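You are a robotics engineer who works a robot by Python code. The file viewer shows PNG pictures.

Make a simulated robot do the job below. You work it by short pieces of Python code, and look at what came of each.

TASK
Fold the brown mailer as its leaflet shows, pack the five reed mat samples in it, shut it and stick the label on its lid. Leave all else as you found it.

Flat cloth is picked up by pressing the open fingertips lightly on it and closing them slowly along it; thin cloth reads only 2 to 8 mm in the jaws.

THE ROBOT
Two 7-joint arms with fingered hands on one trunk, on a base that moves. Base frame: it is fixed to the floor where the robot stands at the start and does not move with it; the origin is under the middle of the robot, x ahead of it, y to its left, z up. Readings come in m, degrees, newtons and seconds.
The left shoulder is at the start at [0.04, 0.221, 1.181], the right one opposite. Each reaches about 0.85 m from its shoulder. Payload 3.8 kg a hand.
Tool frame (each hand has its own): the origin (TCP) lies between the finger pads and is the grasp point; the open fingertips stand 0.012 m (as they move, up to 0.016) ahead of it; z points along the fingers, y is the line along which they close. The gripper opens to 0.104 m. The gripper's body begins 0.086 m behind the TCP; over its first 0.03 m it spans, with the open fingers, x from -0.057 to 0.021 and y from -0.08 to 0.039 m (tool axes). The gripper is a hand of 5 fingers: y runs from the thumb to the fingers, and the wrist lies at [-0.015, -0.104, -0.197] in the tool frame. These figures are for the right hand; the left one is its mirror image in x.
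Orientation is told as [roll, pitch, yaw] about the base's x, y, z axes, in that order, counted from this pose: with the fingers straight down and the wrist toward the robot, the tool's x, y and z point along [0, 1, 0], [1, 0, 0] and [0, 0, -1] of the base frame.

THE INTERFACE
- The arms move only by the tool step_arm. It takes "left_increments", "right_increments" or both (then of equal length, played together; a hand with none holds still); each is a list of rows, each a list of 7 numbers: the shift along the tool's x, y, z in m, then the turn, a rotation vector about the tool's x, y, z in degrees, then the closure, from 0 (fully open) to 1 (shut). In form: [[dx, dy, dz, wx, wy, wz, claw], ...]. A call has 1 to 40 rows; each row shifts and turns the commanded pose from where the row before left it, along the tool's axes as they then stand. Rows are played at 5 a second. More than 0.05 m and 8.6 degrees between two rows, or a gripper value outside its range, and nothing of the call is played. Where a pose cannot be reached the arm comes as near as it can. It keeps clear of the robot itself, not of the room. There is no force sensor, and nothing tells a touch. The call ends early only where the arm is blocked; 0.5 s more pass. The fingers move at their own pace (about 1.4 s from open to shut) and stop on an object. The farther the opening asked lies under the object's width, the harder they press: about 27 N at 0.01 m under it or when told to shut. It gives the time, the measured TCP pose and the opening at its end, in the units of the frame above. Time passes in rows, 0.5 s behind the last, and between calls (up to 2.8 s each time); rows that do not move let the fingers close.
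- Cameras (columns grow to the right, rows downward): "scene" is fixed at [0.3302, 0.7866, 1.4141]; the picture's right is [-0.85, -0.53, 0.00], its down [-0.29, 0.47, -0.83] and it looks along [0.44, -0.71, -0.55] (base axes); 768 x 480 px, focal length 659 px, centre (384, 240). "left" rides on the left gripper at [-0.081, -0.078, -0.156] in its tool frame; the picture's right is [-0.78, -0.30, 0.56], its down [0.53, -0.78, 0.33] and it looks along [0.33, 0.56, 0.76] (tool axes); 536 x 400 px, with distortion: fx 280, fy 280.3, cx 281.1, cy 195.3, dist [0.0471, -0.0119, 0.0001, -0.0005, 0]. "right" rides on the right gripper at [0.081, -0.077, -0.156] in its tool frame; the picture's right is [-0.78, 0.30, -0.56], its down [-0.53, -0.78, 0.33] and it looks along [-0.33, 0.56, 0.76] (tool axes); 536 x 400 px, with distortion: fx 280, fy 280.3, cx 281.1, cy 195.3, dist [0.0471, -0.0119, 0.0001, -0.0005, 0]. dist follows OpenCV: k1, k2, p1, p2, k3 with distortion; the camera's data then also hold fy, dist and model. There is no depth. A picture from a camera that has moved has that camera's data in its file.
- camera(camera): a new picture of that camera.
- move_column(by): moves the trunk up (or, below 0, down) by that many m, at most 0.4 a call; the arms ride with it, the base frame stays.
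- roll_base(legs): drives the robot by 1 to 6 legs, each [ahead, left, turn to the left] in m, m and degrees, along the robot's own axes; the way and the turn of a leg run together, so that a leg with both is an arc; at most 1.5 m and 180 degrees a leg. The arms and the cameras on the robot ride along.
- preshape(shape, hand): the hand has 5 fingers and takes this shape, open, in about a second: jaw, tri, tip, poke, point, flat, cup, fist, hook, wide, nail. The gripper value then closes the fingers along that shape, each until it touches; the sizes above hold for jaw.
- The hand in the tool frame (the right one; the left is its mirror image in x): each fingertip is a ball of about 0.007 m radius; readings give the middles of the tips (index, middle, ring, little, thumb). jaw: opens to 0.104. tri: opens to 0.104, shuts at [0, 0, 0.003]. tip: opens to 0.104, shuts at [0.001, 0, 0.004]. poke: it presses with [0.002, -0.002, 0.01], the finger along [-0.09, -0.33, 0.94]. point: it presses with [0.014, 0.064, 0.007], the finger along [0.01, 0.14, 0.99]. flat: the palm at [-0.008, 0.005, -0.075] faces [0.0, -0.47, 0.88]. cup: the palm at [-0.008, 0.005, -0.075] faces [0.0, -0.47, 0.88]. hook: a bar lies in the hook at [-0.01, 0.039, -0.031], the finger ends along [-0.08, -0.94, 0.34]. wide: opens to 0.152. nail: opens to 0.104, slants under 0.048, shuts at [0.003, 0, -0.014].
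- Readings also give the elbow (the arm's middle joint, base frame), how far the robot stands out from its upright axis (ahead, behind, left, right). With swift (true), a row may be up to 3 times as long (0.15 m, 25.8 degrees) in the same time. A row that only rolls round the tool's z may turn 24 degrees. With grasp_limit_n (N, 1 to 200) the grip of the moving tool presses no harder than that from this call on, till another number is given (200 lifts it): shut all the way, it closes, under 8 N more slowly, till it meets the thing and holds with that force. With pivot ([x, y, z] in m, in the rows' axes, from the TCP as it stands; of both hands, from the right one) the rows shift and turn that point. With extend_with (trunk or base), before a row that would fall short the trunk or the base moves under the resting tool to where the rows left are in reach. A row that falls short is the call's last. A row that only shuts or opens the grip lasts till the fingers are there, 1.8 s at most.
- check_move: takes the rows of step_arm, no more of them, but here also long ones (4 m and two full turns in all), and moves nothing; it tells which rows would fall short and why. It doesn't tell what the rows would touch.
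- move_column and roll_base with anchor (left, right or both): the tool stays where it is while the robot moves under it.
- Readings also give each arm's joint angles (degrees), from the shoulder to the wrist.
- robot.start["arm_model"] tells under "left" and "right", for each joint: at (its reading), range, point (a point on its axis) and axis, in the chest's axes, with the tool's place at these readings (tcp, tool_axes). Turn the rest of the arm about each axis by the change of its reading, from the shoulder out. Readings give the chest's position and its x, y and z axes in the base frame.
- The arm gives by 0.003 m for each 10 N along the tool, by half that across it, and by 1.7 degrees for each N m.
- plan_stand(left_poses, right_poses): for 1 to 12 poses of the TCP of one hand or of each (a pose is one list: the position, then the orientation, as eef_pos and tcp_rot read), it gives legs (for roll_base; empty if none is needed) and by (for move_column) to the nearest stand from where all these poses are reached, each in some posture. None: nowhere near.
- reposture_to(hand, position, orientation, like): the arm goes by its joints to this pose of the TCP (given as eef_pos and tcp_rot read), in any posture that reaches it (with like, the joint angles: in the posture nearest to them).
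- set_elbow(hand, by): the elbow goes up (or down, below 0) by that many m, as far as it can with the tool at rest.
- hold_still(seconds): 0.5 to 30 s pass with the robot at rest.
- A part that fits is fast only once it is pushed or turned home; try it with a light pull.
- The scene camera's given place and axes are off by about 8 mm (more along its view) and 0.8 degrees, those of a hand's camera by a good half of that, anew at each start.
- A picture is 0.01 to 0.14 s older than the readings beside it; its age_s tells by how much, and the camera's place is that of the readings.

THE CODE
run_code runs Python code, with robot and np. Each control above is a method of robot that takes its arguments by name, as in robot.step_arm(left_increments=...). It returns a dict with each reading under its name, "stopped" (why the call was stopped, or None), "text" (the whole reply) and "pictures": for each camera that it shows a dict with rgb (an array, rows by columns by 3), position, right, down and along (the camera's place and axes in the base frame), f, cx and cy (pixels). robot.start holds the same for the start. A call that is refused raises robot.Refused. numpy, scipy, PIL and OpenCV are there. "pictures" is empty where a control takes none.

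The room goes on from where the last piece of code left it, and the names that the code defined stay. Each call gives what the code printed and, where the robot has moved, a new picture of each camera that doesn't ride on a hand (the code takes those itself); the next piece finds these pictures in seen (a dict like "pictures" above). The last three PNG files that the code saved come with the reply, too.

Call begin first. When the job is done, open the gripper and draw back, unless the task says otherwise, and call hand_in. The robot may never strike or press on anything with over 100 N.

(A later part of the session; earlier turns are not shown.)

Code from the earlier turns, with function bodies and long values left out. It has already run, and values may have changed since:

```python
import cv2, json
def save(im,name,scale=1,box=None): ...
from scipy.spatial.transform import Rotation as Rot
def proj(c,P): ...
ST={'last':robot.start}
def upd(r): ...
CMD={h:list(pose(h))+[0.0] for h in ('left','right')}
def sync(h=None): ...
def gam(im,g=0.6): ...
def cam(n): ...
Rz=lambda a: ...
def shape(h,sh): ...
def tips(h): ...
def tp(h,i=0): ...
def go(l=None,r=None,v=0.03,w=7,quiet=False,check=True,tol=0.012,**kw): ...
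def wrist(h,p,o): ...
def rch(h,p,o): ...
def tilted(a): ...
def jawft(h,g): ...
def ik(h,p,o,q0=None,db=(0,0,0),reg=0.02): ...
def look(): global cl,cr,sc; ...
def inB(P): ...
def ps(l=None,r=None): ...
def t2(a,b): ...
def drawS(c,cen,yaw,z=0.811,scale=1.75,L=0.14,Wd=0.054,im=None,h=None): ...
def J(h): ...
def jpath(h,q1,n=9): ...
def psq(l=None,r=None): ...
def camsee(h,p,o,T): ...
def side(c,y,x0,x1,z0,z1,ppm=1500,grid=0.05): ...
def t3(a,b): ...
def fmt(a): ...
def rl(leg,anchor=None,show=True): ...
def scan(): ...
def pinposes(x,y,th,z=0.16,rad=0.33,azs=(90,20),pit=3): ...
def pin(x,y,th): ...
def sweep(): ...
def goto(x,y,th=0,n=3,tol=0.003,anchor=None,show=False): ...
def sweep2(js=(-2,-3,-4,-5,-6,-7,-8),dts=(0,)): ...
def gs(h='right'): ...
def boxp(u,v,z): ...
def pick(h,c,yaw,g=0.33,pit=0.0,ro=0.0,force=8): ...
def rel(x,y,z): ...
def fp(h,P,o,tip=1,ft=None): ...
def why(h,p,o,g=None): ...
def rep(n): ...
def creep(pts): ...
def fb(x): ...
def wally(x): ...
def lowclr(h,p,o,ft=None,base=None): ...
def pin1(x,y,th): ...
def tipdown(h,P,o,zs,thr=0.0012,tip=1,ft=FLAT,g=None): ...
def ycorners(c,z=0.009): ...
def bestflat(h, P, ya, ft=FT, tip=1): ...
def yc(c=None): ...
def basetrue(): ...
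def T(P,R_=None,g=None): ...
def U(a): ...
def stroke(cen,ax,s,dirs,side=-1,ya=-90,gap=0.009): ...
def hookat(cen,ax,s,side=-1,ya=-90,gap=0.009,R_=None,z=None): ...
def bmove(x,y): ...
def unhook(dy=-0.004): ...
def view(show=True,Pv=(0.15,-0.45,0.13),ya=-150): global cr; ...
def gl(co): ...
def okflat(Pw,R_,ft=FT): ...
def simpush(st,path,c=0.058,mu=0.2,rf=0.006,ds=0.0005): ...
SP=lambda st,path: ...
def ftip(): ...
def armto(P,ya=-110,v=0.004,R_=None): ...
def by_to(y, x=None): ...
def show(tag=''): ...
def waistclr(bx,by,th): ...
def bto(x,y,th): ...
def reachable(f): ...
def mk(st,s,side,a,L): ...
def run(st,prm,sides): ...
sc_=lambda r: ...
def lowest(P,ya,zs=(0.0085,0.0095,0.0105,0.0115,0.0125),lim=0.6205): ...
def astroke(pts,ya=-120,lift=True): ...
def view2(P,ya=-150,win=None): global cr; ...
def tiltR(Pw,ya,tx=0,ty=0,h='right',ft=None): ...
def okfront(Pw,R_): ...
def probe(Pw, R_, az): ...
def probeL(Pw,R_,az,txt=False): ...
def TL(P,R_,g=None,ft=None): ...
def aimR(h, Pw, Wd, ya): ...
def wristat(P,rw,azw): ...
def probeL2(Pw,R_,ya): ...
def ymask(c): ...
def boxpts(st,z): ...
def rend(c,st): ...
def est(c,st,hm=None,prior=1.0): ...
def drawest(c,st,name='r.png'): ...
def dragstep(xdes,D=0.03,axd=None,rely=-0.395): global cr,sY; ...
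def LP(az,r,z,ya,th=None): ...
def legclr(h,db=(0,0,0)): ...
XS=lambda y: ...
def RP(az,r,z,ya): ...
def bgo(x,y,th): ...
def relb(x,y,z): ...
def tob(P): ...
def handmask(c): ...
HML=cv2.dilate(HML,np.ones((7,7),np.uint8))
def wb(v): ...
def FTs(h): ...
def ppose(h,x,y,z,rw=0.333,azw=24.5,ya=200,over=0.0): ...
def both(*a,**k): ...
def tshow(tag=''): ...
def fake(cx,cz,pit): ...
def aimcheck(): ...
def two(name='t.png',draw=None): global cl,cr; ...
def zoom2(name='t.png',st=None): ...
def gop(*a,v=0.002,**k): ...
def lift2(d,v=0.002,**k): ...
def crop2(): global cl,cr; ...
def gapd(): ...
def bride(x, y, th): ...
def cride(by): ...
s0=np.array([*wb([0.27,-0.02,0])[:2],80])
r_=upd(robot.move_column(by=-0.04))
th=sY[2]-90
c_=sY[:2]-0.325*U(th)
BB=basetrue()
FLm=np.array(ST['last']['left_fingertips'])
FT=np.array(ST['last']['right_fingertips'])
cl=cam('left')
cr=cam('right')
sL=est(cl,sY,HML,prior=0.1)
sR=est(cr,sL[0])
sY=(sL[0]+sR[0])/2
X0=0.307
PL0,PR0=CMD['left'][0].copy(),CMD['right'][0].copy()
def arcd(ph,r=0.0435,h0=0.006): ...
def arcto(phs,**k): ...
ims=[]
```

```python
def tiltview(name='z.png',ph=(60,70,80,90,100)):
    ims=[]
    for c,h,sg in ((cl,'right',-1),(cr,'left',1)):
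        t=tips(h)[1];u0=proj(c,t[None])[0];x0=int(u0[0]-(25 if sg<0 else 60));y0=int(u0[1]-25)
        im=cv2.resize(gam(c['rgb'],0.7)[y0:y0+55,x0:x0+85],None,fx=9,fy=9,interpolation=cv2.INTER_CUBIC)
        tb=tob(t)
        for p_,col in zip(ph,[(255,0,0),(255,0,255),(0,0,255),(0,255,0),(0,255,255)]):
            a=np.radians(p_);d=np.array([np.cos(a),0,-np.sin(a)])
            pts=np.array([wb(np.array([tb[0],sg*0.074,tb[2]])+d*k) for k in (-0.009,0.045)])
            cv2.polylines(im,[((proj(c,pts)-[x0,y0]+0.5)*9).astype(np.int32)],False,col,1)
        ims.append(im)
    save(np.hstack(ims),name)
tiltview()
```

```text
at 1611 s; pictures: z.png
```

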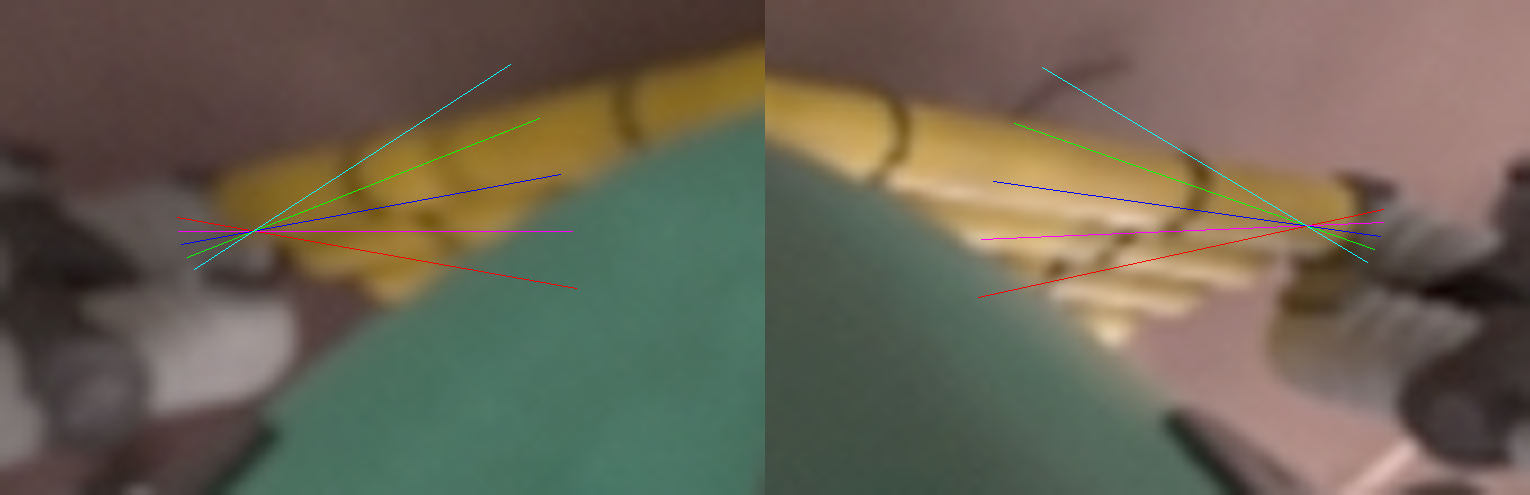

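```python
lift2(np.array([0,0,0.013]),v=0.004);print(gapd());cl=cam('left');cr=cam('right');tiltview()
```

```text
lift L [0.3513 0.0764 0.0588] [ 0.0115  0.1063 -0.0213] [45, 18, -77, 50, 18, -25, -91] 
   R [ 0.3575 -0.0767  0.0553] [-0.0109  0.1044 -0.0171] [46, 18, -79, 50, 17, -25, -89]
0.1532
at 1614 s; pictures: scene, z.png
```

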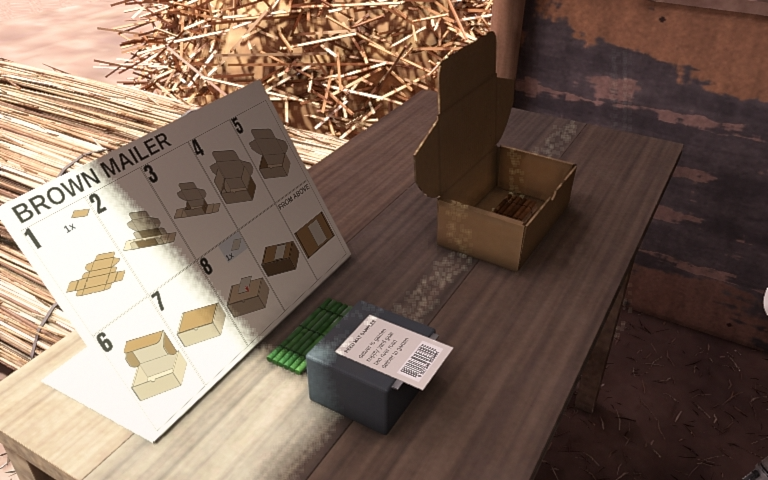

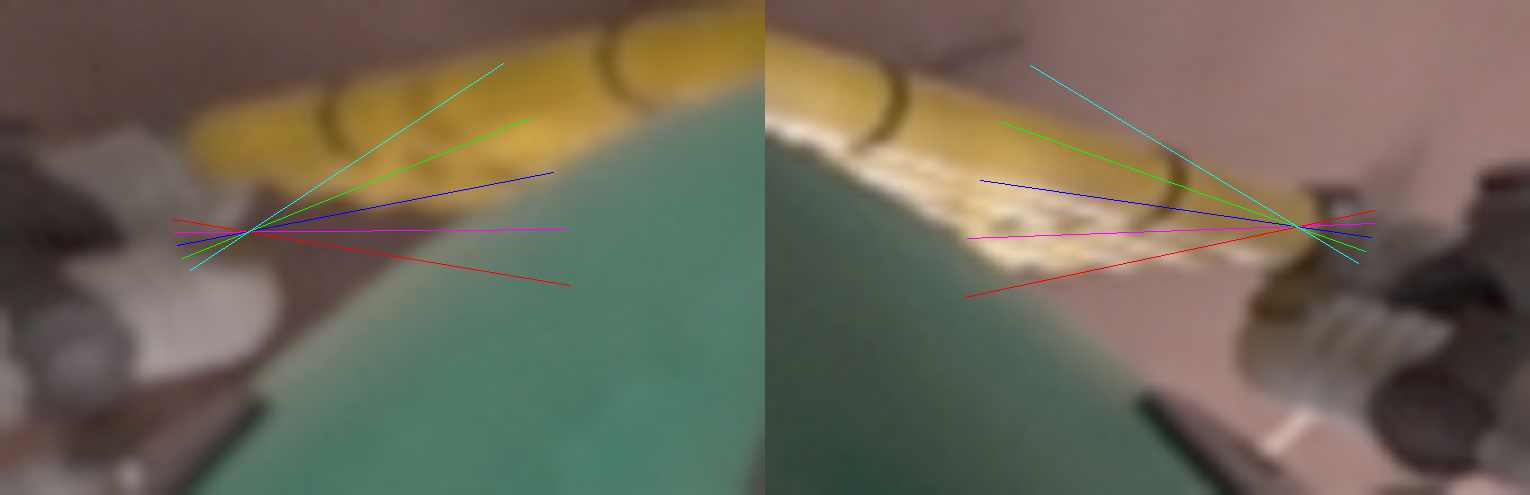

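```python
upd(robot.hold_still(seconds=1.5));tshow();print(gapd());cl=cam('left');cr=cam('right');tiltview()
```

```text
L [0.3522 0.0789 0.058 ] [ 0.0096  0.105  -0.0202] [45, 18, -77, 50, 18, -25, -91] 
   R [ 0.3491 -0.0746  0.0541] [-0.0098  0.109  -0.0218] [46, 18, -79, 49, 17, -25, -89]
0.1536
at 1616 s; pictures: scene, z.png
```

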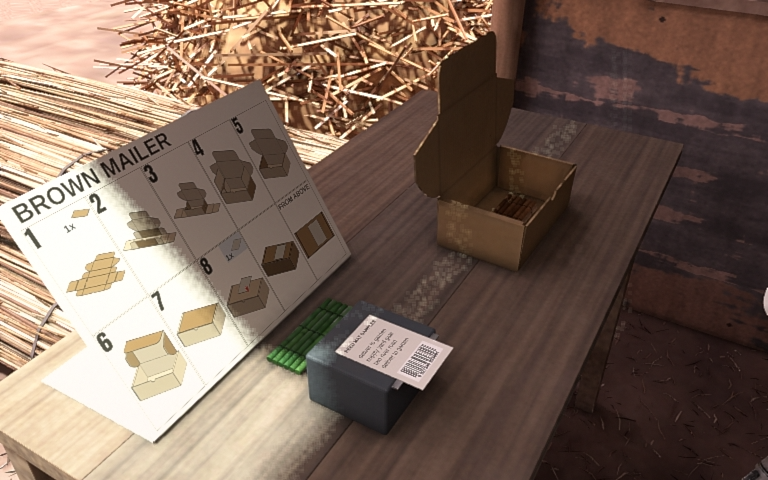

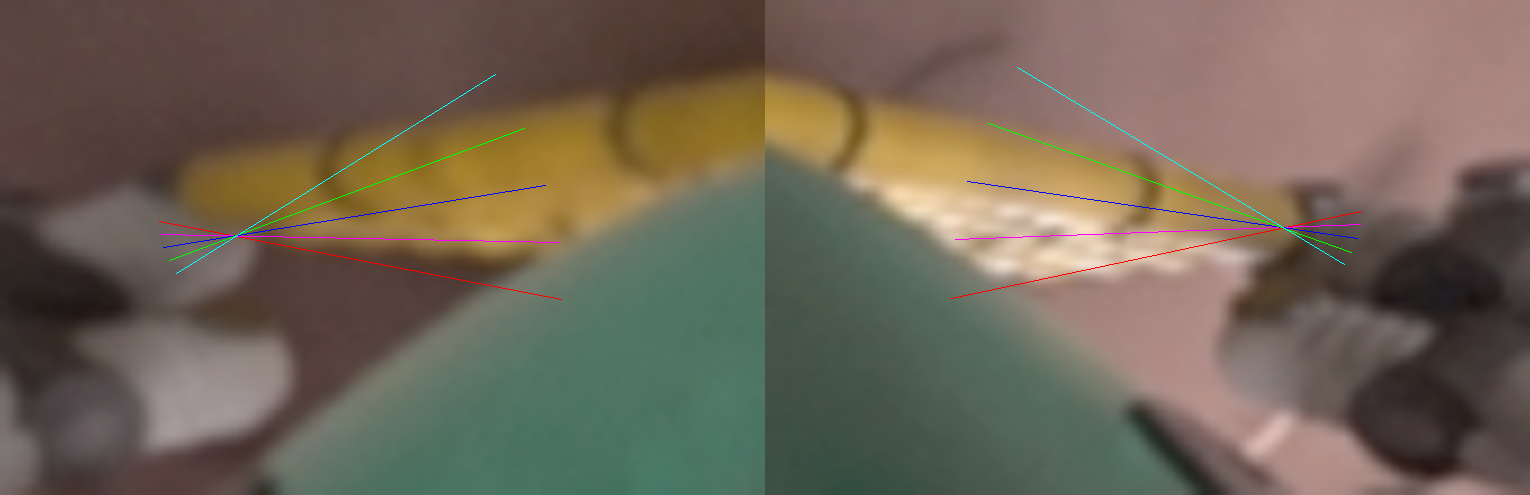

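```python
fw_=Rz(BB[2])@[1,0,0]
go(l=[(CMD['left'][0]+[0,0,-0.0135],None,None)],r=[(CMD['right'][0]+[0,0,-0.011],None,None)],v=0.003,quiet=True,tol=0.03);tshow()
lift2(fw_*0.02,v=0.003);print(gapd());cl=cam('left');cr=cam('right');tiltview()
```

```text
L [0.353  0.0762 0.0446] [ 0.0119  0.1065 -0.0195] [46, 15, -78, 43, 20, -22, -93] 
   R [ 0.3493 -0.0744  0.0473] [-0.0103  0.1081 -0.023 ] [46, 15, -80, 44, 19, -22, -90]
lift L [0.3684 0.0761 0.046 ] [ 0.0102  0.107  -0.024 ] [49, 12, -80, 38, 27, -20, -97] 
   R [ 0.3762 -0.0772  0.0474] [-0.0106  0.1046 -0.0192] [49, 12, -82, 38, 26, -21, -95]
0.1535
at 1621 s; pictures: scene, z.png
```

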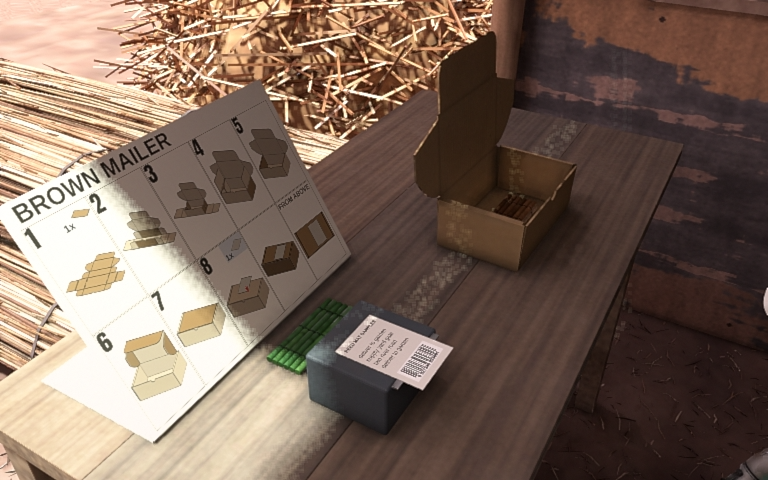

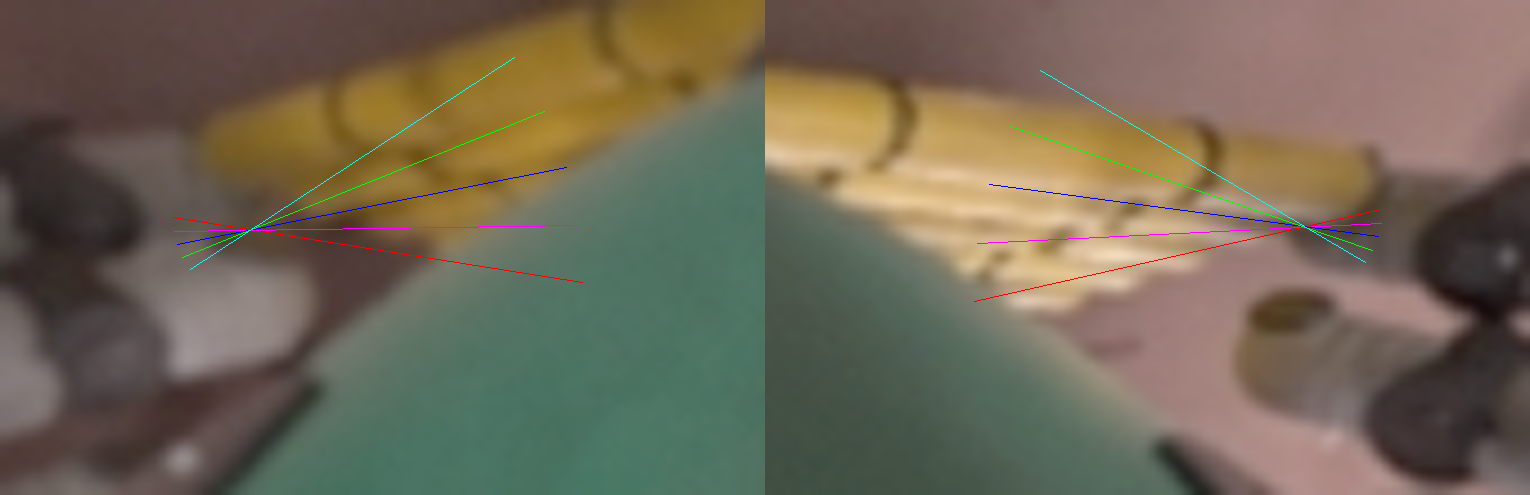

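```python
ax_=Rz(BB[2])@[0,1,0]
def cmdtip(h): return CMD[h][0]+CMD[h][1]@FTs(h)[1]
def turn2(deg,d=(0,0,0),v=0.006,w=4):
    C=(cmdtip('left')+cmdtip('right'))/2;k=max(1,int(abs(deg)//5));wl={'left':[],'right':[]}
    for i in range(1,k+1):
        Q_=Rot.from_rotvec(ax_*np.radians(deg*i/k)).as_matrix()
        for h in wl: wl[h].append((C+Q_@(CMD[h][0]-C)+Rz(BB[2])@np.array(d)*i/k,Q_@CMD[h][1],None))
    print('rch',rch('left',*wl['left'][-1][:2]),'wrist',tob(wrist('left',*wl['left'][-1][:2])).round(3))
    go(l=wl['left'],r=wl['right'],v=v,w=w,quiet=True,tol=0.03);tshow();print(gapd())
lift2(np.array([0,0,0.022]),v=0.005)
print(tob(wrist('left',CMD['left'][0],CMD['left'][1])).round(3))
turn2(-15,(0.02,0,0));upd(robot.hold_still(seconds=0.5));cl=cam('left');cr=cam('right');tiltview()
```

```text
lift L [0.3799 0.0803 0.0659] [ 0.0107  0.1014 -0.0146] [48, 18, -78, 51, 22, -26, -93] 
   R [ 0.3679 -0.073   0.0698] [-0.011   0.1085 -0.0232] [48, 19, -80, 52, 21, -27, -91]
[0.371 0.138 0.334]
rch 0.579 wrist [0.322 0.138 0.324]
 L [0.3951 0.0746 0.0652] [ 0.0119  0.1061 -0.0189] [35, 17, -61, 54, -24, -21, -71] 
   R [ 0.3954 -0.076   0.0663] [-0.0104  0.1057 -0.0184] [35, 18, -63, 55, -24, -22, -69]
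0.1506
at 1626 s; pictures: scene, z.png
```

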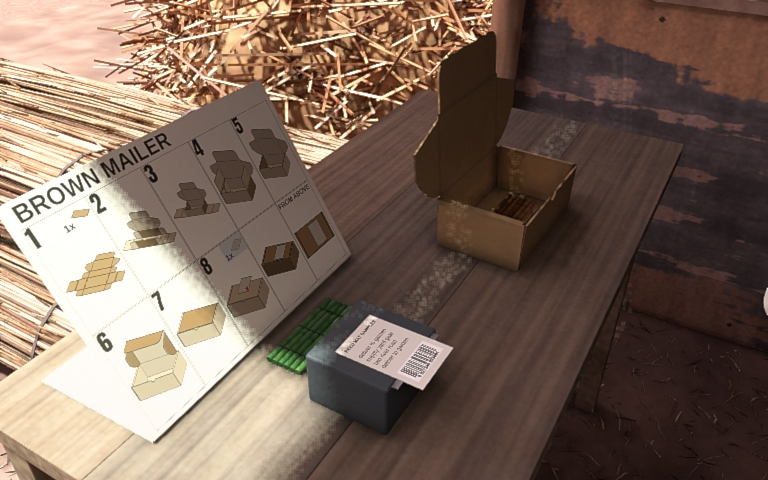

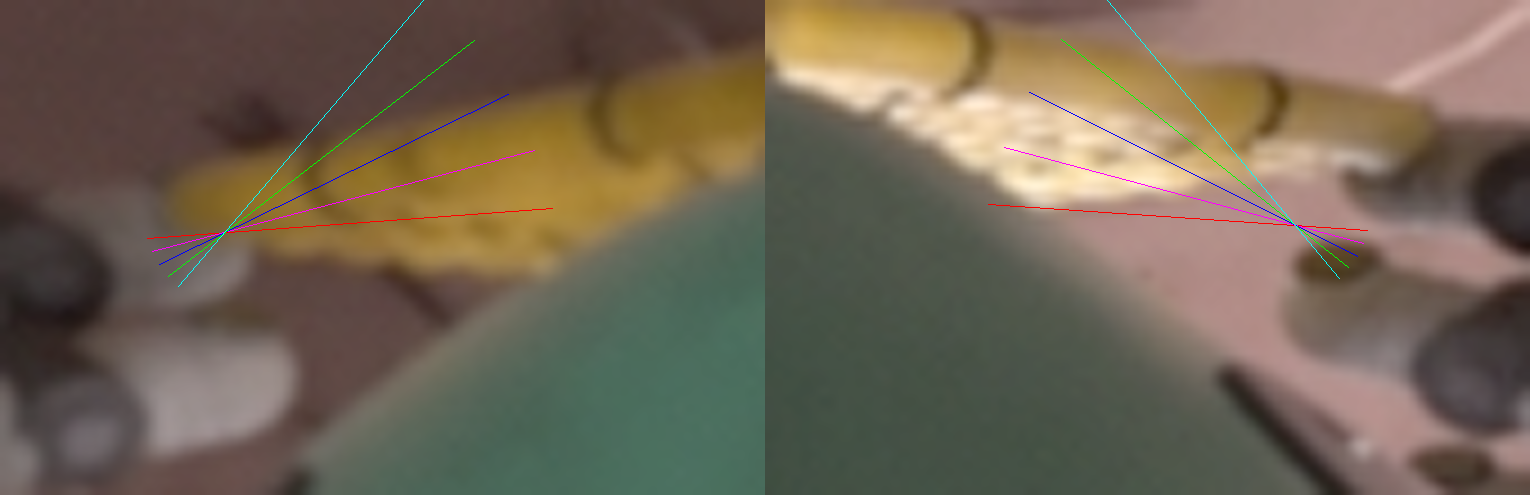

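```python
turn2(27,(-0.075,0,-0.008))
def squeeze(d):
    go(l=[(CMD['left'][0]-ax_*d,None,None)],r=[(CMD['right'][0]+ax_*d,None,None)],v=0.002,quiet=True,tol=0.03);tshow('sq');print(gapd(),'cmd',np.linalg.norm(cmdtip('left')-cmdtip('right')).round(4))
cl=cam('left');cr=cam('right');tiltview('a.png')
squeeze(-0.004);cl=cam('left');cr=cam('right');tiltview('z.png')
```

```text
rch 0.598 wrist [0.371 0.138 0.321]
 L [0.3163 0.0782 0.0567] [ 0.0102  0.1067 -0.0196] [50, 15, -84, 43, 46, -29, -109] 
   R [ 0.3156 -0.0747  0.0636] [-0.0103  0.1071 -0.023 ] [50, 16, -85, 45, 46, -30, -108]
0.1531
sq L [0.318  0.0782 0.0584] [ 0.0118  0.1059 -0.0202] [50, 15, -83, 44, 46, -29, -109] 
   R [ 0.3176 -0.0757  0.0613] [-0.0118  0.1074 -0.0208] [50, 16, -84, 45, 46, -29, -108]
0.1539 cmd 0.1449
at 1631 s; pictures: scene, a.png, z.png
```

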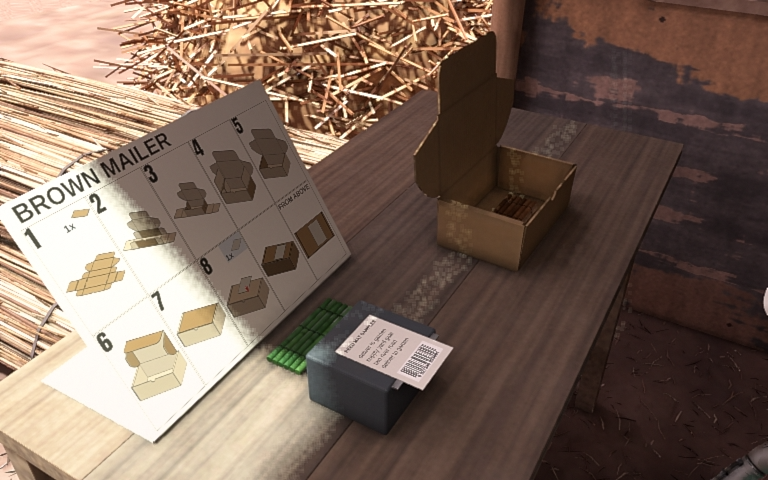

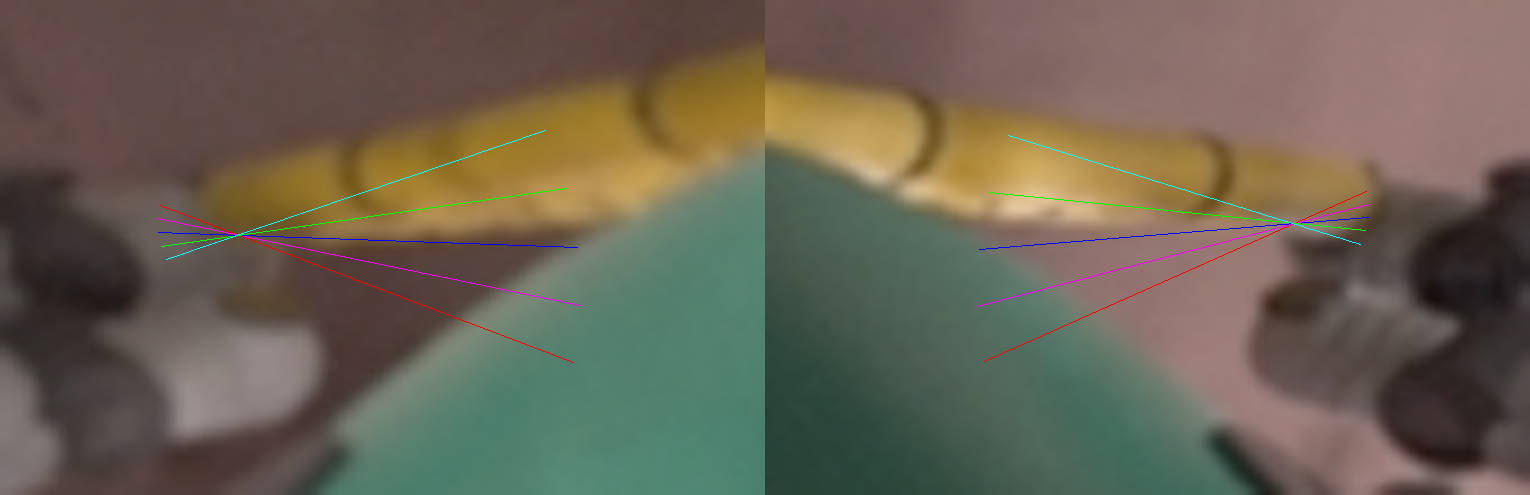

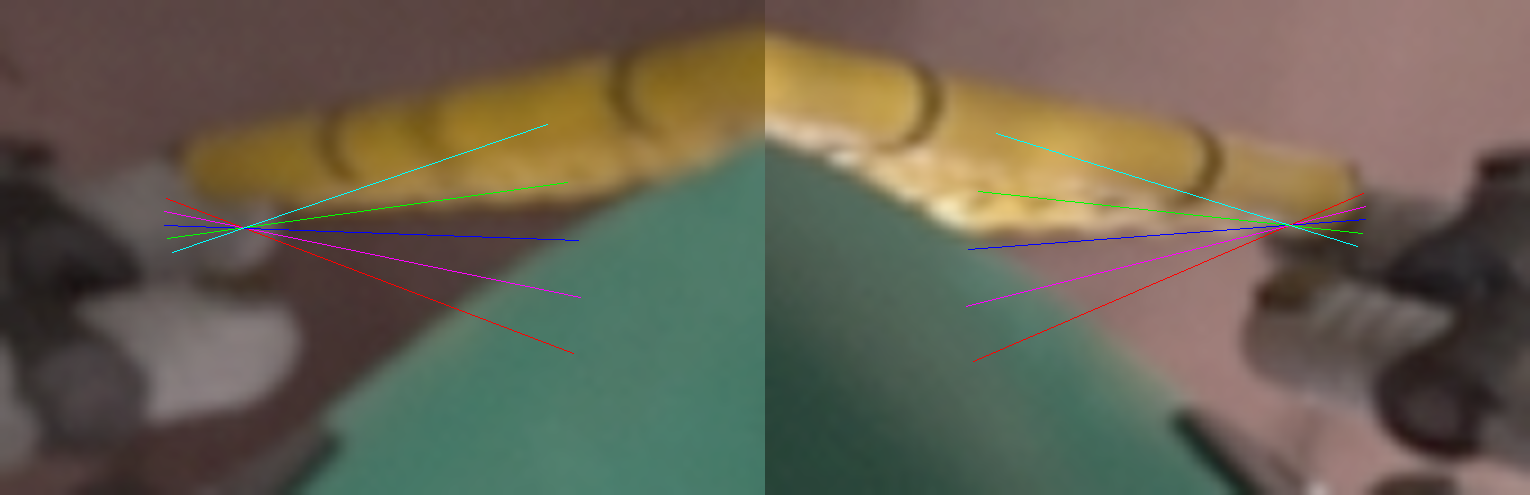

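```python
turn2(4,(-0.01,0,-0.006))
go(l=[(CMD['left'][0]+[0,0,-0.006],None,None)],r=[(CMD['right'][0]+[0,0,-0.008],None,None)],v=0.002,quiet=True,tol=0.03);tshow();print(gapd())
cl=cam('left');cr=cam('right');tiltview('z.png')
```

```text
rch 0.61 wrist [0.379 0.142 0.311]
 L [0.3098 0.0786 0.0514] [ 0.0105  0.1049 -0.0173] [50, 11, -82, 34, 58, -30, -122] 
   R [ 0.3121 -0.0743  0.0545] [-0.0127  0.1045 -0.0189] [51, 11, -83, 36, 57, -30, -120]
0.153
 L [0.3026 0.0759 0.0506] [ 0.0107  0.108  -0.0253] [50, 8, -81, 29, 61, -29, -127] 
   R [ 0.3113 -0.0756  0.0464] [-0.0099  0.1062 -0.0185] [51, 7, -82, 28, 62, -29, -126]
0.1519
at 1634 s; pictures: scene, z.png
```

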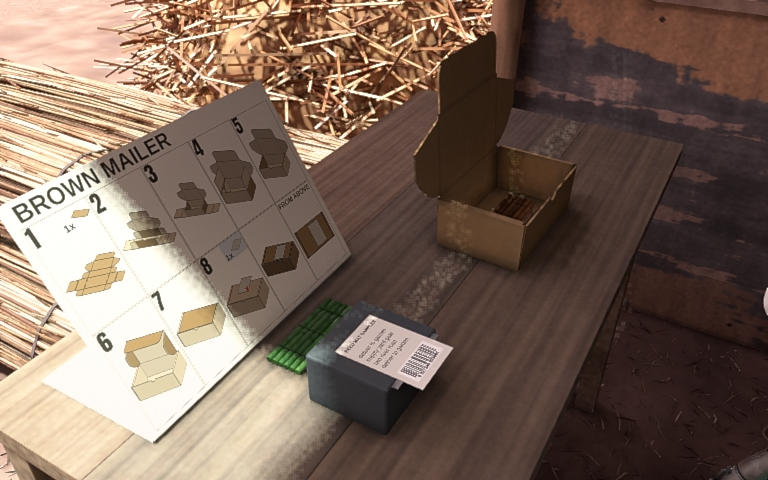

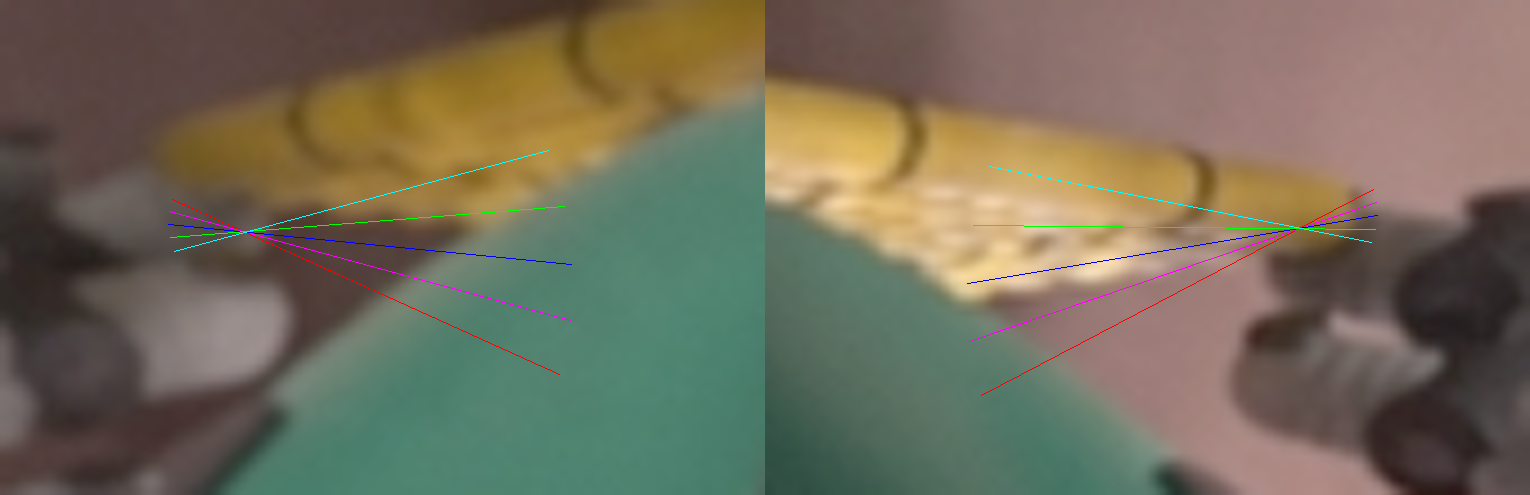

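```python
lift2(fw_*0.009+[0,0,0.001],v=0.002);print(gapd());cl=cam('left');cr=cam('right');tiltview()
```

```text
lift L [0.3159 0.0788 0.0478] [ 0.0107  0.1073 -0.0202] [51, 6, -80, 25, 63, -29, -130] 
   R [ 0.3154 -0.0753  0.0473] [-0.0101  0.1075 -0.0209] [51, 5, -80, 24, 64, -29, -130]
0.1542
at 1636 s; pictures: scene, z.png
```

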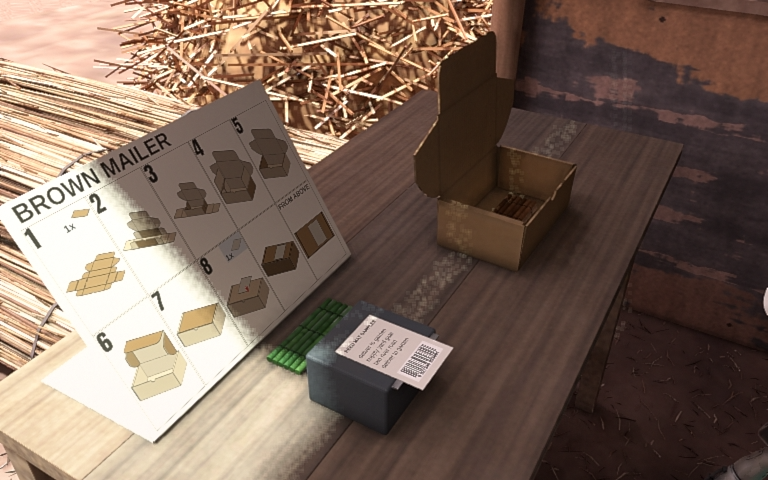

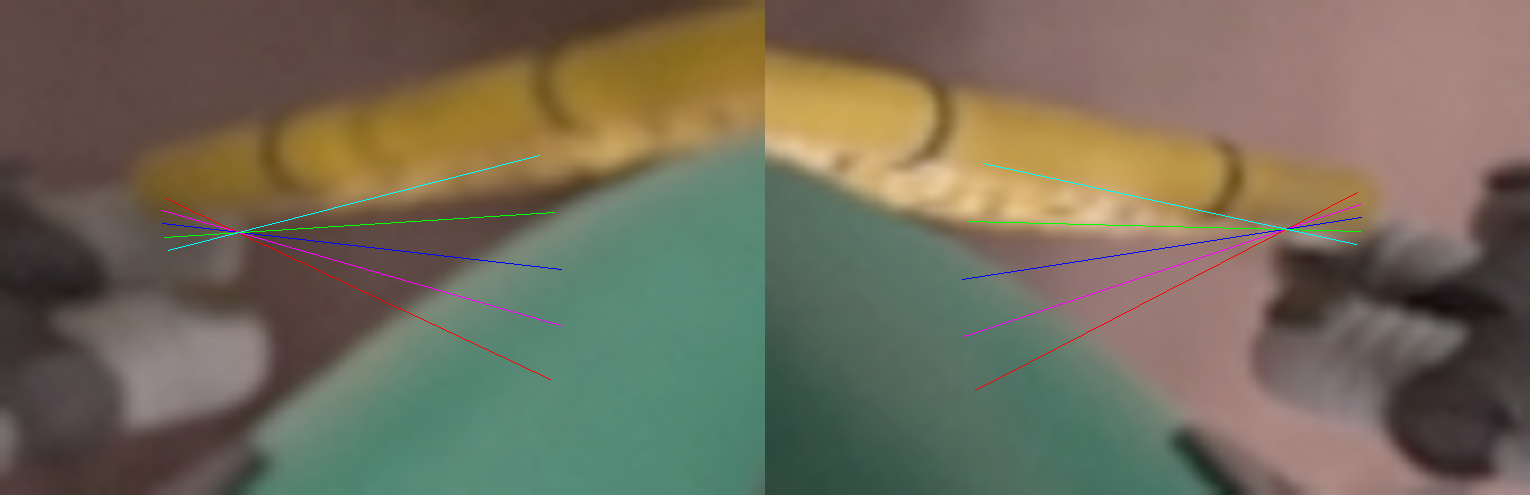

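```python
go(l=[(CMD['left'][0]+ax_*0.010,None,None)],r=[(CMD['right'][0]-ax_*0.010,None,None)],v=0.001,quiet=True,tol=0.03);tshow()
go(l=[(CMD['left'][0]+ax_*0.025+[0,0,0.004],None,None)],r=[(CMD['right'][0]-ax_*0.025+[0,0,0.004],None,None)],v=0.004,quiet=True,tol=0.03);tshow()
two()
```

```text
L [0.3174 0.0832 0.0481] [ 0.011   0.1061 -0.0186] [51, 8, -79, 28, 64, -29, -130] 
   R [ 0.3184 -0.0797  0.0494] [-0.0114  0.1071 -0.0202] [51, 7, -80, 27, 64, -29, -130]
 L [0.3175 0.1096 0.053 ] [ 0.011   0.1061 -0.0186] [50, 14, -79, 34, 63, -30, -129] 
   R [ 0.3232 -0.1082  0.052 ] [-0.0112  0.1037 -0.0155] [51, 13, -80, 34, 63, -30, -128]
at 1640 s; pictures: scene, t.png
```

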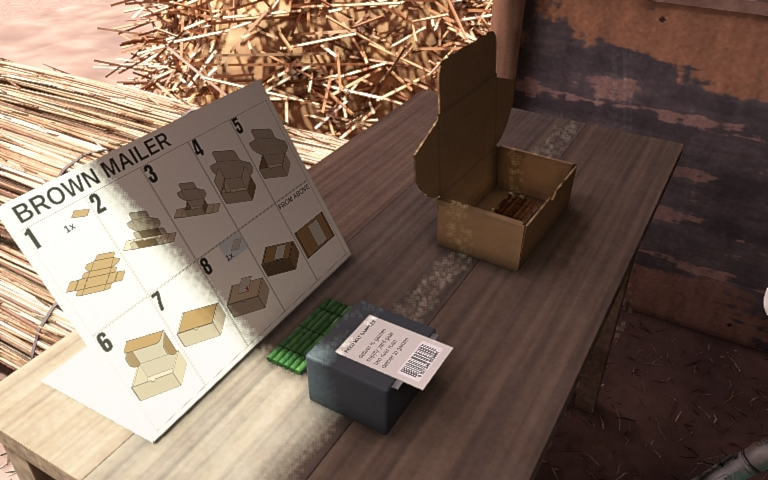

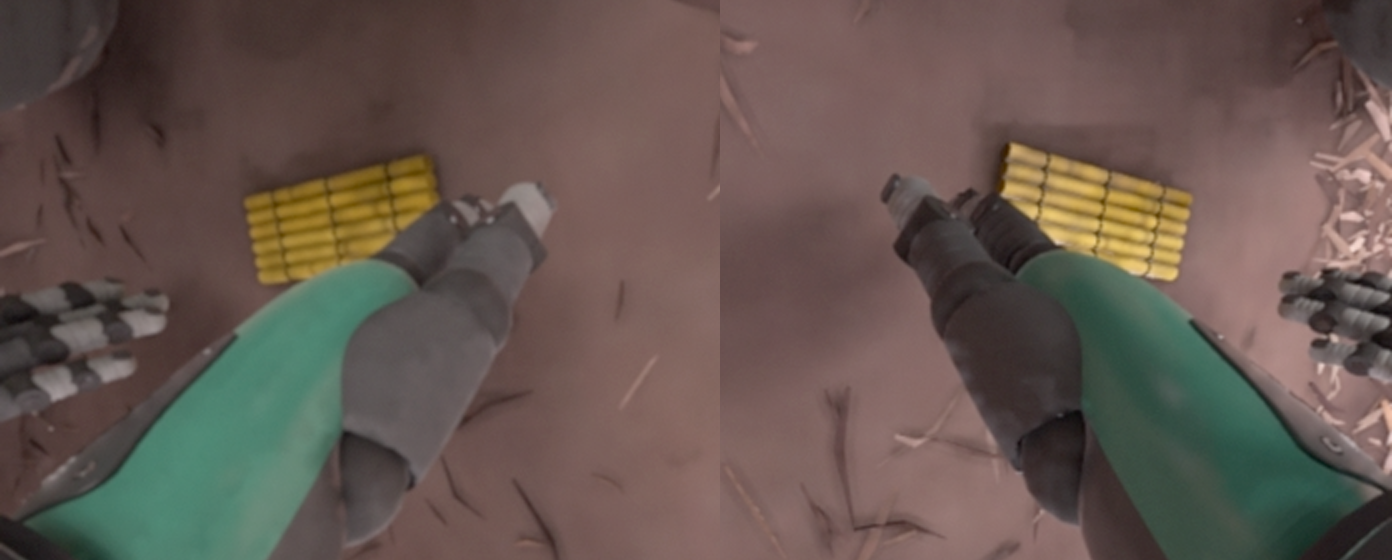

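```python
def lineup(off,s0=None):
    global sY,BB,cl,cr
    go(**both(0.345,0.14,0.04,rw=0.36,azw=27,ya=155),v=0.01,w=4,quiet=True)
    shape('left','flat');shape('right','flat')
    if ST['last']['trunk travel left (down, up)'][0]<-0.0015 or ST['last']['chest position'][2]>0.8925: upd(robot.move_column(by=-0.01));sync()
    s=np.array([*wb([0.30,0,0])[:2],BB[2]+90]) if s0 is None else s0
    for i in range(3):
        cl=cam('left');cr=cam('right');a=est(cl,s,HML,prior=0.1);b_=est(cr,a[0]);s=(a[0]+b_[0])/2;q=tob([s[0],s[1],0]);da=s[2]-90-basetrue()[2]
        print(a[1:],b_[1:],'rel',q.round(4),round(da,1))
        if abs(q[0]-0.31-off)<0.003 and abs(q[1])<0.004 and abs(da)<1.2: break
        th=s[2]-90;c_=s[:2]-(0.31+off)*U(th);bgo(c_[0],c_[1],th)
    sY=s;BB=basetrue();return tob([s[0],s[1],0])[0]-off
X0=lineup(0.008);print(X0,ST['last']['chest position'])
go(**both(X0,0.095,0.022,rw=0.336,ya=155),v=0.006,w=3,quiet=True)
gop(X0,0.086,0.011,rw=0.334,ya=155);cl=cam('left');cr=cam('right');zoom2('z.png',sY)
```

```text
(265, 7421) (472, 6819) rel [0.2907 0.0007 0.    ] -1.0
base [ -0.0891   0.1603 -13.6985] None
(212, 6462) (469, 5966) rel [ 0.3177 -0.0012  0.    ] 0.0
0.3096871687857432 [0.0244, 0.1326, 0.8915]
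rch 0.615 0.615  L [0.3096 0.0867 0.0118] [ 0.011   0.1061 -0.0186] [42, 8, -80, 31, 3, -16, -76] 
   R [ 0.3139 -0.0877  0.0092] [-0.0112  0.1037 -0.0155] [43, 8, -81, 29, 4, -16, -76]
at 1650 s; pictures: scene, z.png
```

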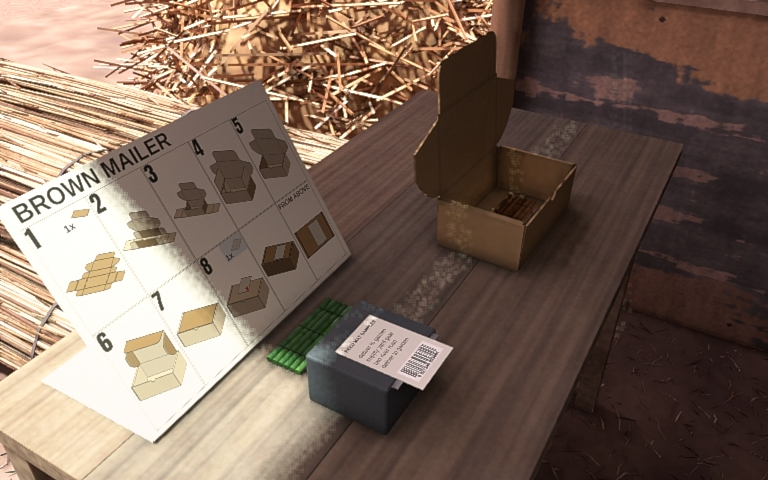

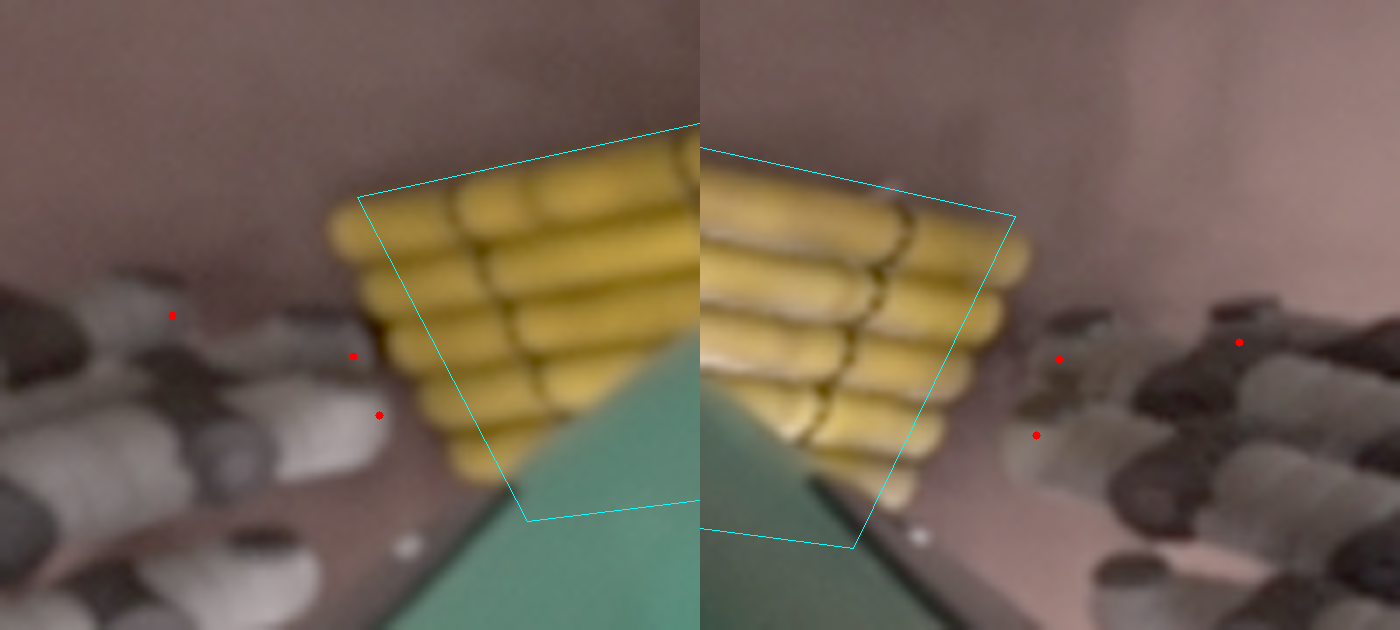

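```python
wR=ppose('right',0.36,0.16,0.07,rw=0.38,azw=28,ya=155)
go(r=[ppose('right',X0,0.10,0.025,rw=0.336,ya=155),wR],v=0.01,w=4,quiet=True)
WRI=np.array([-0.015,-0.1044,-0.1973])
for sh in ('flat','cup','point','hook','wide'):
    shape('right',sh)
    for g in (0,0.15,0.3,0.6,1.0):
        go(r=[(None,None,g)],quiet=True,grasp_limit_n=8);f=np.array(ST['last']['right_fingertips'])
        print(sh,g,'mid',f[1],'idx',f[0],'th',f[4],'reach',np.linalg.norm(f-WRI,axis=1).round(3),'th-idx %.3f th-mid %.3f'%(np.linalg.norm(f[4]-f[0]),np.linalg.norm(f[4]-f[1])))
    go(r=[(None,None,0.0)],quiet=True)
shape('right','flat');upd(robot.hold_still(seconds=1.0));print(ST['last']['right_fingertips'])
```

```text
flat 0 mid [-0.0112  0.1037 -0.0155] idx [ 0.0119  0.096  -0.0254] th [ 0.0395  0.0573 -0.0473] reach [0.265 0.276 0.267 0.245 0.227] th-idx 0.052 th-mid 0.076
flat 0.15 mid [-0.0112  0.1037 -0.0155] idx [ 0.0119  0.096  -0.0254] th [ 0.0395  0.0573 -0.0473] reach [0.265 0.276 0.267 0.245 0.227] th-idx 0.052 th-mid 0.076
flat 0.3 mid [-0.0112  0.1037 -0.0155] idx [ 0.0119  0.096  -0.0254] th [ 0.0395  0.0573 -0.0473] reach [0.265 0.276 0.267 0.245 0.227] th-idx 0.052 th-mid 0.076
flat 0.6 mid [-0.0112  0.1037 -0.0155] idx [ 0.0119  0.096  -0.0254] th [ 0.0395  0.0573 -0.0473] reach [0.265 0.276 0.267 0.245 0.227] th-idx 0.052 th-mid 0.076
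flat 1.0 mid [-0.0112  0.1037 -0.0155] idx [ 0.0119  0.096  -0.0254] th [ 0.0395  0.0573 -0.0473] reach [0.265 0.276 0.267 0.245 0.227] th-idx 0.052 th-mid 0.076
cup 0 mid [-0.0088  0.1089 -0.0234] idx [ 0.0185  0.0968 -0.0262] th [ 0.053   0.0408 -0.0351] reach [0.266 0.275 0.268 0.246 0.228] th-idx 0.066 th-mid 0.093
cup 0.15 mid [-0.0092  0.1063 -0.0189] idx [ 0.0185  0.0968 -0.0262] th [ 0.0448  0.0463 -0.0372] reach [0.266 0.276 0.267 0.245 0.228] th-idx 0.058 th-mid 0.083
cup 0.3 mid [-0.0085  0.1075 -0.0197] idx [ 0.0185  0.0968 -0.0262] th [ 0.0448  0.0463 -0.0372] reach [0.266 0.277 0.267 0.245 0.228] th-idx 0.058 th-mid 0.083
cup 0.6 mid [-0.0085  0.1075 -0.0197] idx [ 0.0185  0.0968 -0.0262] th [ 0.0448  0.0463 -0.0372] reach [0.266 0.277 0.267 0.245 0.228] th-idx 0.058 th-mid 0.083
cup 1.0 mid [-0.0085  0.1075 -0.0197] idx [ 0.0185  0.0968 -0.0262] th [ 0.0448  0.0463 -0.0372] reach [0.266 0.277 0.267 0.245 0.228] th-idx 0.058 th-mid 0.083
point 0 mid [-0.0098 -0.0069 -0.0563] idx [ 0.0142  0.0631 -0.0004] th [ 0.0184  0.0312 -0.0273] reach [0.26  0.172 0.164 0.163 0.22 ] th-idx 0.042 th-mid 0.056
point 0.15 mid [-0.0098 -0.0069 -0.0563] idx [ 0.0142  0.0631 -0.0004] th [ 0.0184  0.0312 -0.0273] reach [0.26  0.172 0.164 0.163 0.22 ] th-idx 0.042 th-mid 0.056
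point 0.3 mid [-0.0098 -0.0069 -0.0563] idx [ 0.0142  0.0631 -0.0004] th [ 0.0184  0.0312 -0.0273] reach [0.26  0.172 0.164 0.163 0.22 ] th-idx 0.042 th-mid 0.056
point 0.6 mid [-0.0098 -0.0069 -0.0563] idx [ 0.0142  0.0631 -0.0004] th [ 0.0184  0.0312 -0.0273] reach [0.26  0.172 0.164 0.163 0.22 ] th-idx 0.042 th-mid 0.056
point 1.0 mid [-0.0098 -0.0069 -0.0563] idx [ 0.0142  0.0631 -0.0004] th [ 0.0184  0.0312 -0.0273] reach [0.26  0.172 0.164 0.163 0.22 ] th-idx 0.042 th-mid 0.056
hook 0 mid [-0.0101  0.037  -0.0107] idx [ 0.0073  0.0331 -0.0169] th [ 0.0504  0.0484 -0.0407] reach [0.228 0.234 0.228 0.212 0.228] th-idx 0.052 th-mid 0.068
hook 0.15 mid [-0.0094  0.0281 -0.0141] idx [ 0.0087  0.0246 -0.0198] th [ 0.0494  0.0494 -0.0418] reach [0.221 0.226 0.219 0.205 0.228] th-idx 0.052 th-mid 0.068
hook 0.3 mid [-0.0108  0.0214 -0.0194] idx [ 0.0081  0.0187 -0.0243] th [ 0.0467  0.0502 -0.0417] reach [0.214 0.218 0.211 0.198 0.228] th-idx 0.053 th-mid 0.068
hook 0.6 mid [-0.0098  0.0109 -0.0294] idx [ 0.0079  0.0096 -0.0344] th [ 0.0467  0.0502 -0.0417] reach [0.2   0.204 0.197 0.188 0.228] th-idx 0.057 th-mid 0.070
hook 1.0 mid [-0.0105  0.0063 -0.0439] idx [ 0.0065  0.0083 -0.0483] th [ 0.0393  0.0515 -0.0429] reach [0.188 0.189 0.185 0.186 0.226] th-idx 0.055 th-mid 0.067
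wide 0 mid [-0.0108  0.0835 -0.0126] idx [ 0.0065  0.0824 -0.0141] th [-0.0003 -0.0838 -0.0146] reach [0.263 0.264 0.261 0.244 0.184] th-idx 0.166 th-mid 0.168
wide 0.15 mid [-0.011   0.0719 -0.0044] idx [ 0.0059  0.0711 -0.005 ] th [-0.0007 -0.0714 -0.006 ] reach [0.261 0.261 0.258 0.243 0.195] th-idx 0.143 th-mid 0.144
wide 0.3 mid [-0.0107  0.0602  0.0032] idx [0.0063 0.0596 0.0021] th [ 0.0005 -0.0602  0.0006] reach [0.259 0.259 0.258 0.242 0.203] th-idx 0.120 th-mid 0.121
wide 0.6 mid [-0.0111  0.0372  0.0039] idx [0.0054 0.0374 0.0036] th [-0.0001 -0.0365  0.0024] reach [0.247 0.246 0.243 0.234 0.211] th-idx 0.074 th-mid 0.075
wide 1.0 mid [-0.0106  0.0023  0.0046] idx [0.0062 0.0038 0.0039] th [-0.0002 -0.0072  0.0032] reach [0.229 0.228 0.226 0.218 0.223] th-idx 0.013 th-mid 0.014
[[0.0121, 0.096, -0.0232], [-0.0117, 0.1057, -0.0207], [-0.0315, 0.0969, -0.0229], [-0.055, 0.0766, -0.0379], [0.0422, 0.0555, -0.0468]]
at 1746 s; pictures: scene
```

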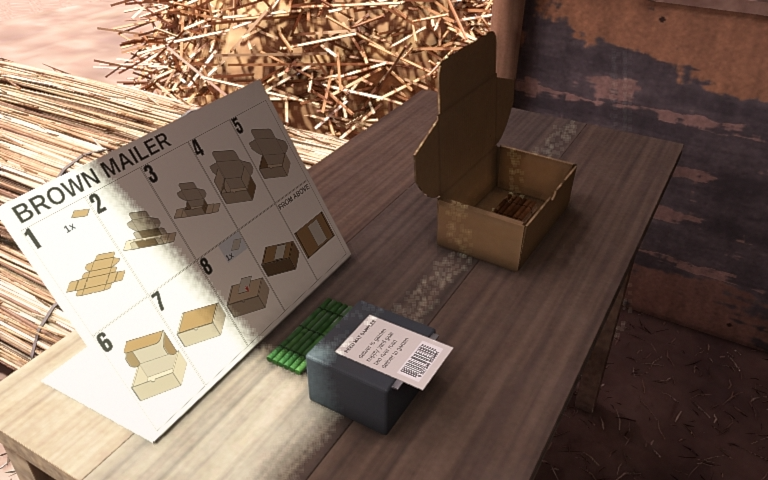

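```python
print(ST['last']['chest position'])
def repinch(X0,over=0.007,ya=155):
    go(**both(X0,0.095,0.022,rw=0.336,ya=ya),v=0.008,w=3,quiet=True)
    if ST['last']['chest position'][2]>0.8925:
        upd(robot.move_column(by=-0.005));sync();print('trunk',ST['last']['chest position'])
    for a,k in (((X0,0.086,0.011),dict(rw=0.334)),((X0,0.0785,0.009),dict(rw=0.333)),((X0,0.0775,0.006),dict(rw=0.333))): go(**both(*a,ya=ya,**k),v=0.002,w=2,quiet=True,tol=0.03)
    gop(X0,0.0775,0.0055,rw=0.333,ya=ya,over=over)
go(r=[ppose('right',X0,0.10,0.025,rw=0.336,ya=155)],v=0.01,w=4,quiet=True)
ax_=Rz(BB[2])@[0,1,0];fw_=Rz(BB[2])@[1,0,0]
repinch(X0)
lift2(np.array([0,0,0.05])+fw_*0.01,v=0.004);ims=[crop2()];t00=ST['last']['time_s']
for i in range(8):
    cride(0.02 if i%2==0 else -0.02);upd(robot.hold_still(seconds=4));g_=gapd();print('  t %.0f'%(ST['last']['time_s']-t00),g_,aimcheck(),tp('left',1),tp('right',1))
    if i%2==1 or g_<0.146: ims.append(crop2())
    if g_<0.146: break
save(np.vstack(ims),'t.png',2.2)
```

```text
[0.0243, 0.1326, 0.8916]
rch 0.622 0.622  L [0.3094 0.0771 0.0078] [ 0.0074  0.1044 -0.0179] [43, 4, -82, 21, 8, -9, -78] 
   R [ 0.307  -0.0783  0.0066] [-0.0089  0.104  -0.0165] [44, 4, -84, 22, 11, -9, -80]
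lift L [0.3198 0.0753 0.0566] [ 0.0111  0.1045 -0.017 ] [42, 21, -80, 56, 7, -27, -78] 
   R [ 0.3166 -0.0754  0.0546] [-0.0104  0.1068 -0.02  ] [43, 21, -81, 56, 7, -26, -77]
column [ 0.0012 -0.001   0.0185] None gap 0.1531 t 1759.4 [0.0143, 0.1357, 0.9165]
  t 6 0.1538 {'left': array([-0.0024,  0.0017,  0.0028]), 'right': array([-0.0019,  0.0014,  0.0024])} [ 0.011   0.1049 -0.0193] [-0.0103  0.1065 -0.0201]
column [-0.0009 -0.0001 -0.0193] None gap 0.1528 t 1764.6 [0.0237, 0.1328, 0.8916]
  t 12 0.1527 {'left': array([-0.0013,  0.0021,  0.002 ]), 'right': array([-0.0009,  0.0015,  0.0018])} [ 0.0115  0.1073 -0.0207] [-0.0103  0.1045 -0.0173]
column [0.0007 0.0003 0.0205] None gap 0.1533 t 1770.0 [0.0144, 0.1354, 0.9138]
  t 17 0.1526 {'left': array([-0.0023,  0.0016,  0.0017]), 'right': array([-0.0017,  0.0009,  0.0012])} [ 0.0104  0.1076 -0.0241] [-0.0105  0.1048 -0.0189]
column [-0.0003 -0.0003 -0.0206] None gap 0.1526 t 1775.1 [0.0236, 0.134, 0.8927]
  t 22 0.1519 {'left': array([-0.0016,  0.002 ,  0.002 ]), 'right': array([-0.0013,  0.0013,  0.0017])} [ 0.0113  0.106  -0.0201] [-0.0115  0.1034 -0.0173]
column [-0.0004  0.0008  0.0187] None gap 0.153 t 1780.6 [0.0128, 0.1351, 0.9159]
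  t 28 0.1411 {'left': array([-0.0016,  0.0013,  0.0034]), 'right': array([-0.0007,  0.0005,  0.0033])} [ 0.0115  0.1066 -0.0198] [-0.0114  0.1066 -0.0193]
at 1785 s; pictures: scene, t.png
```

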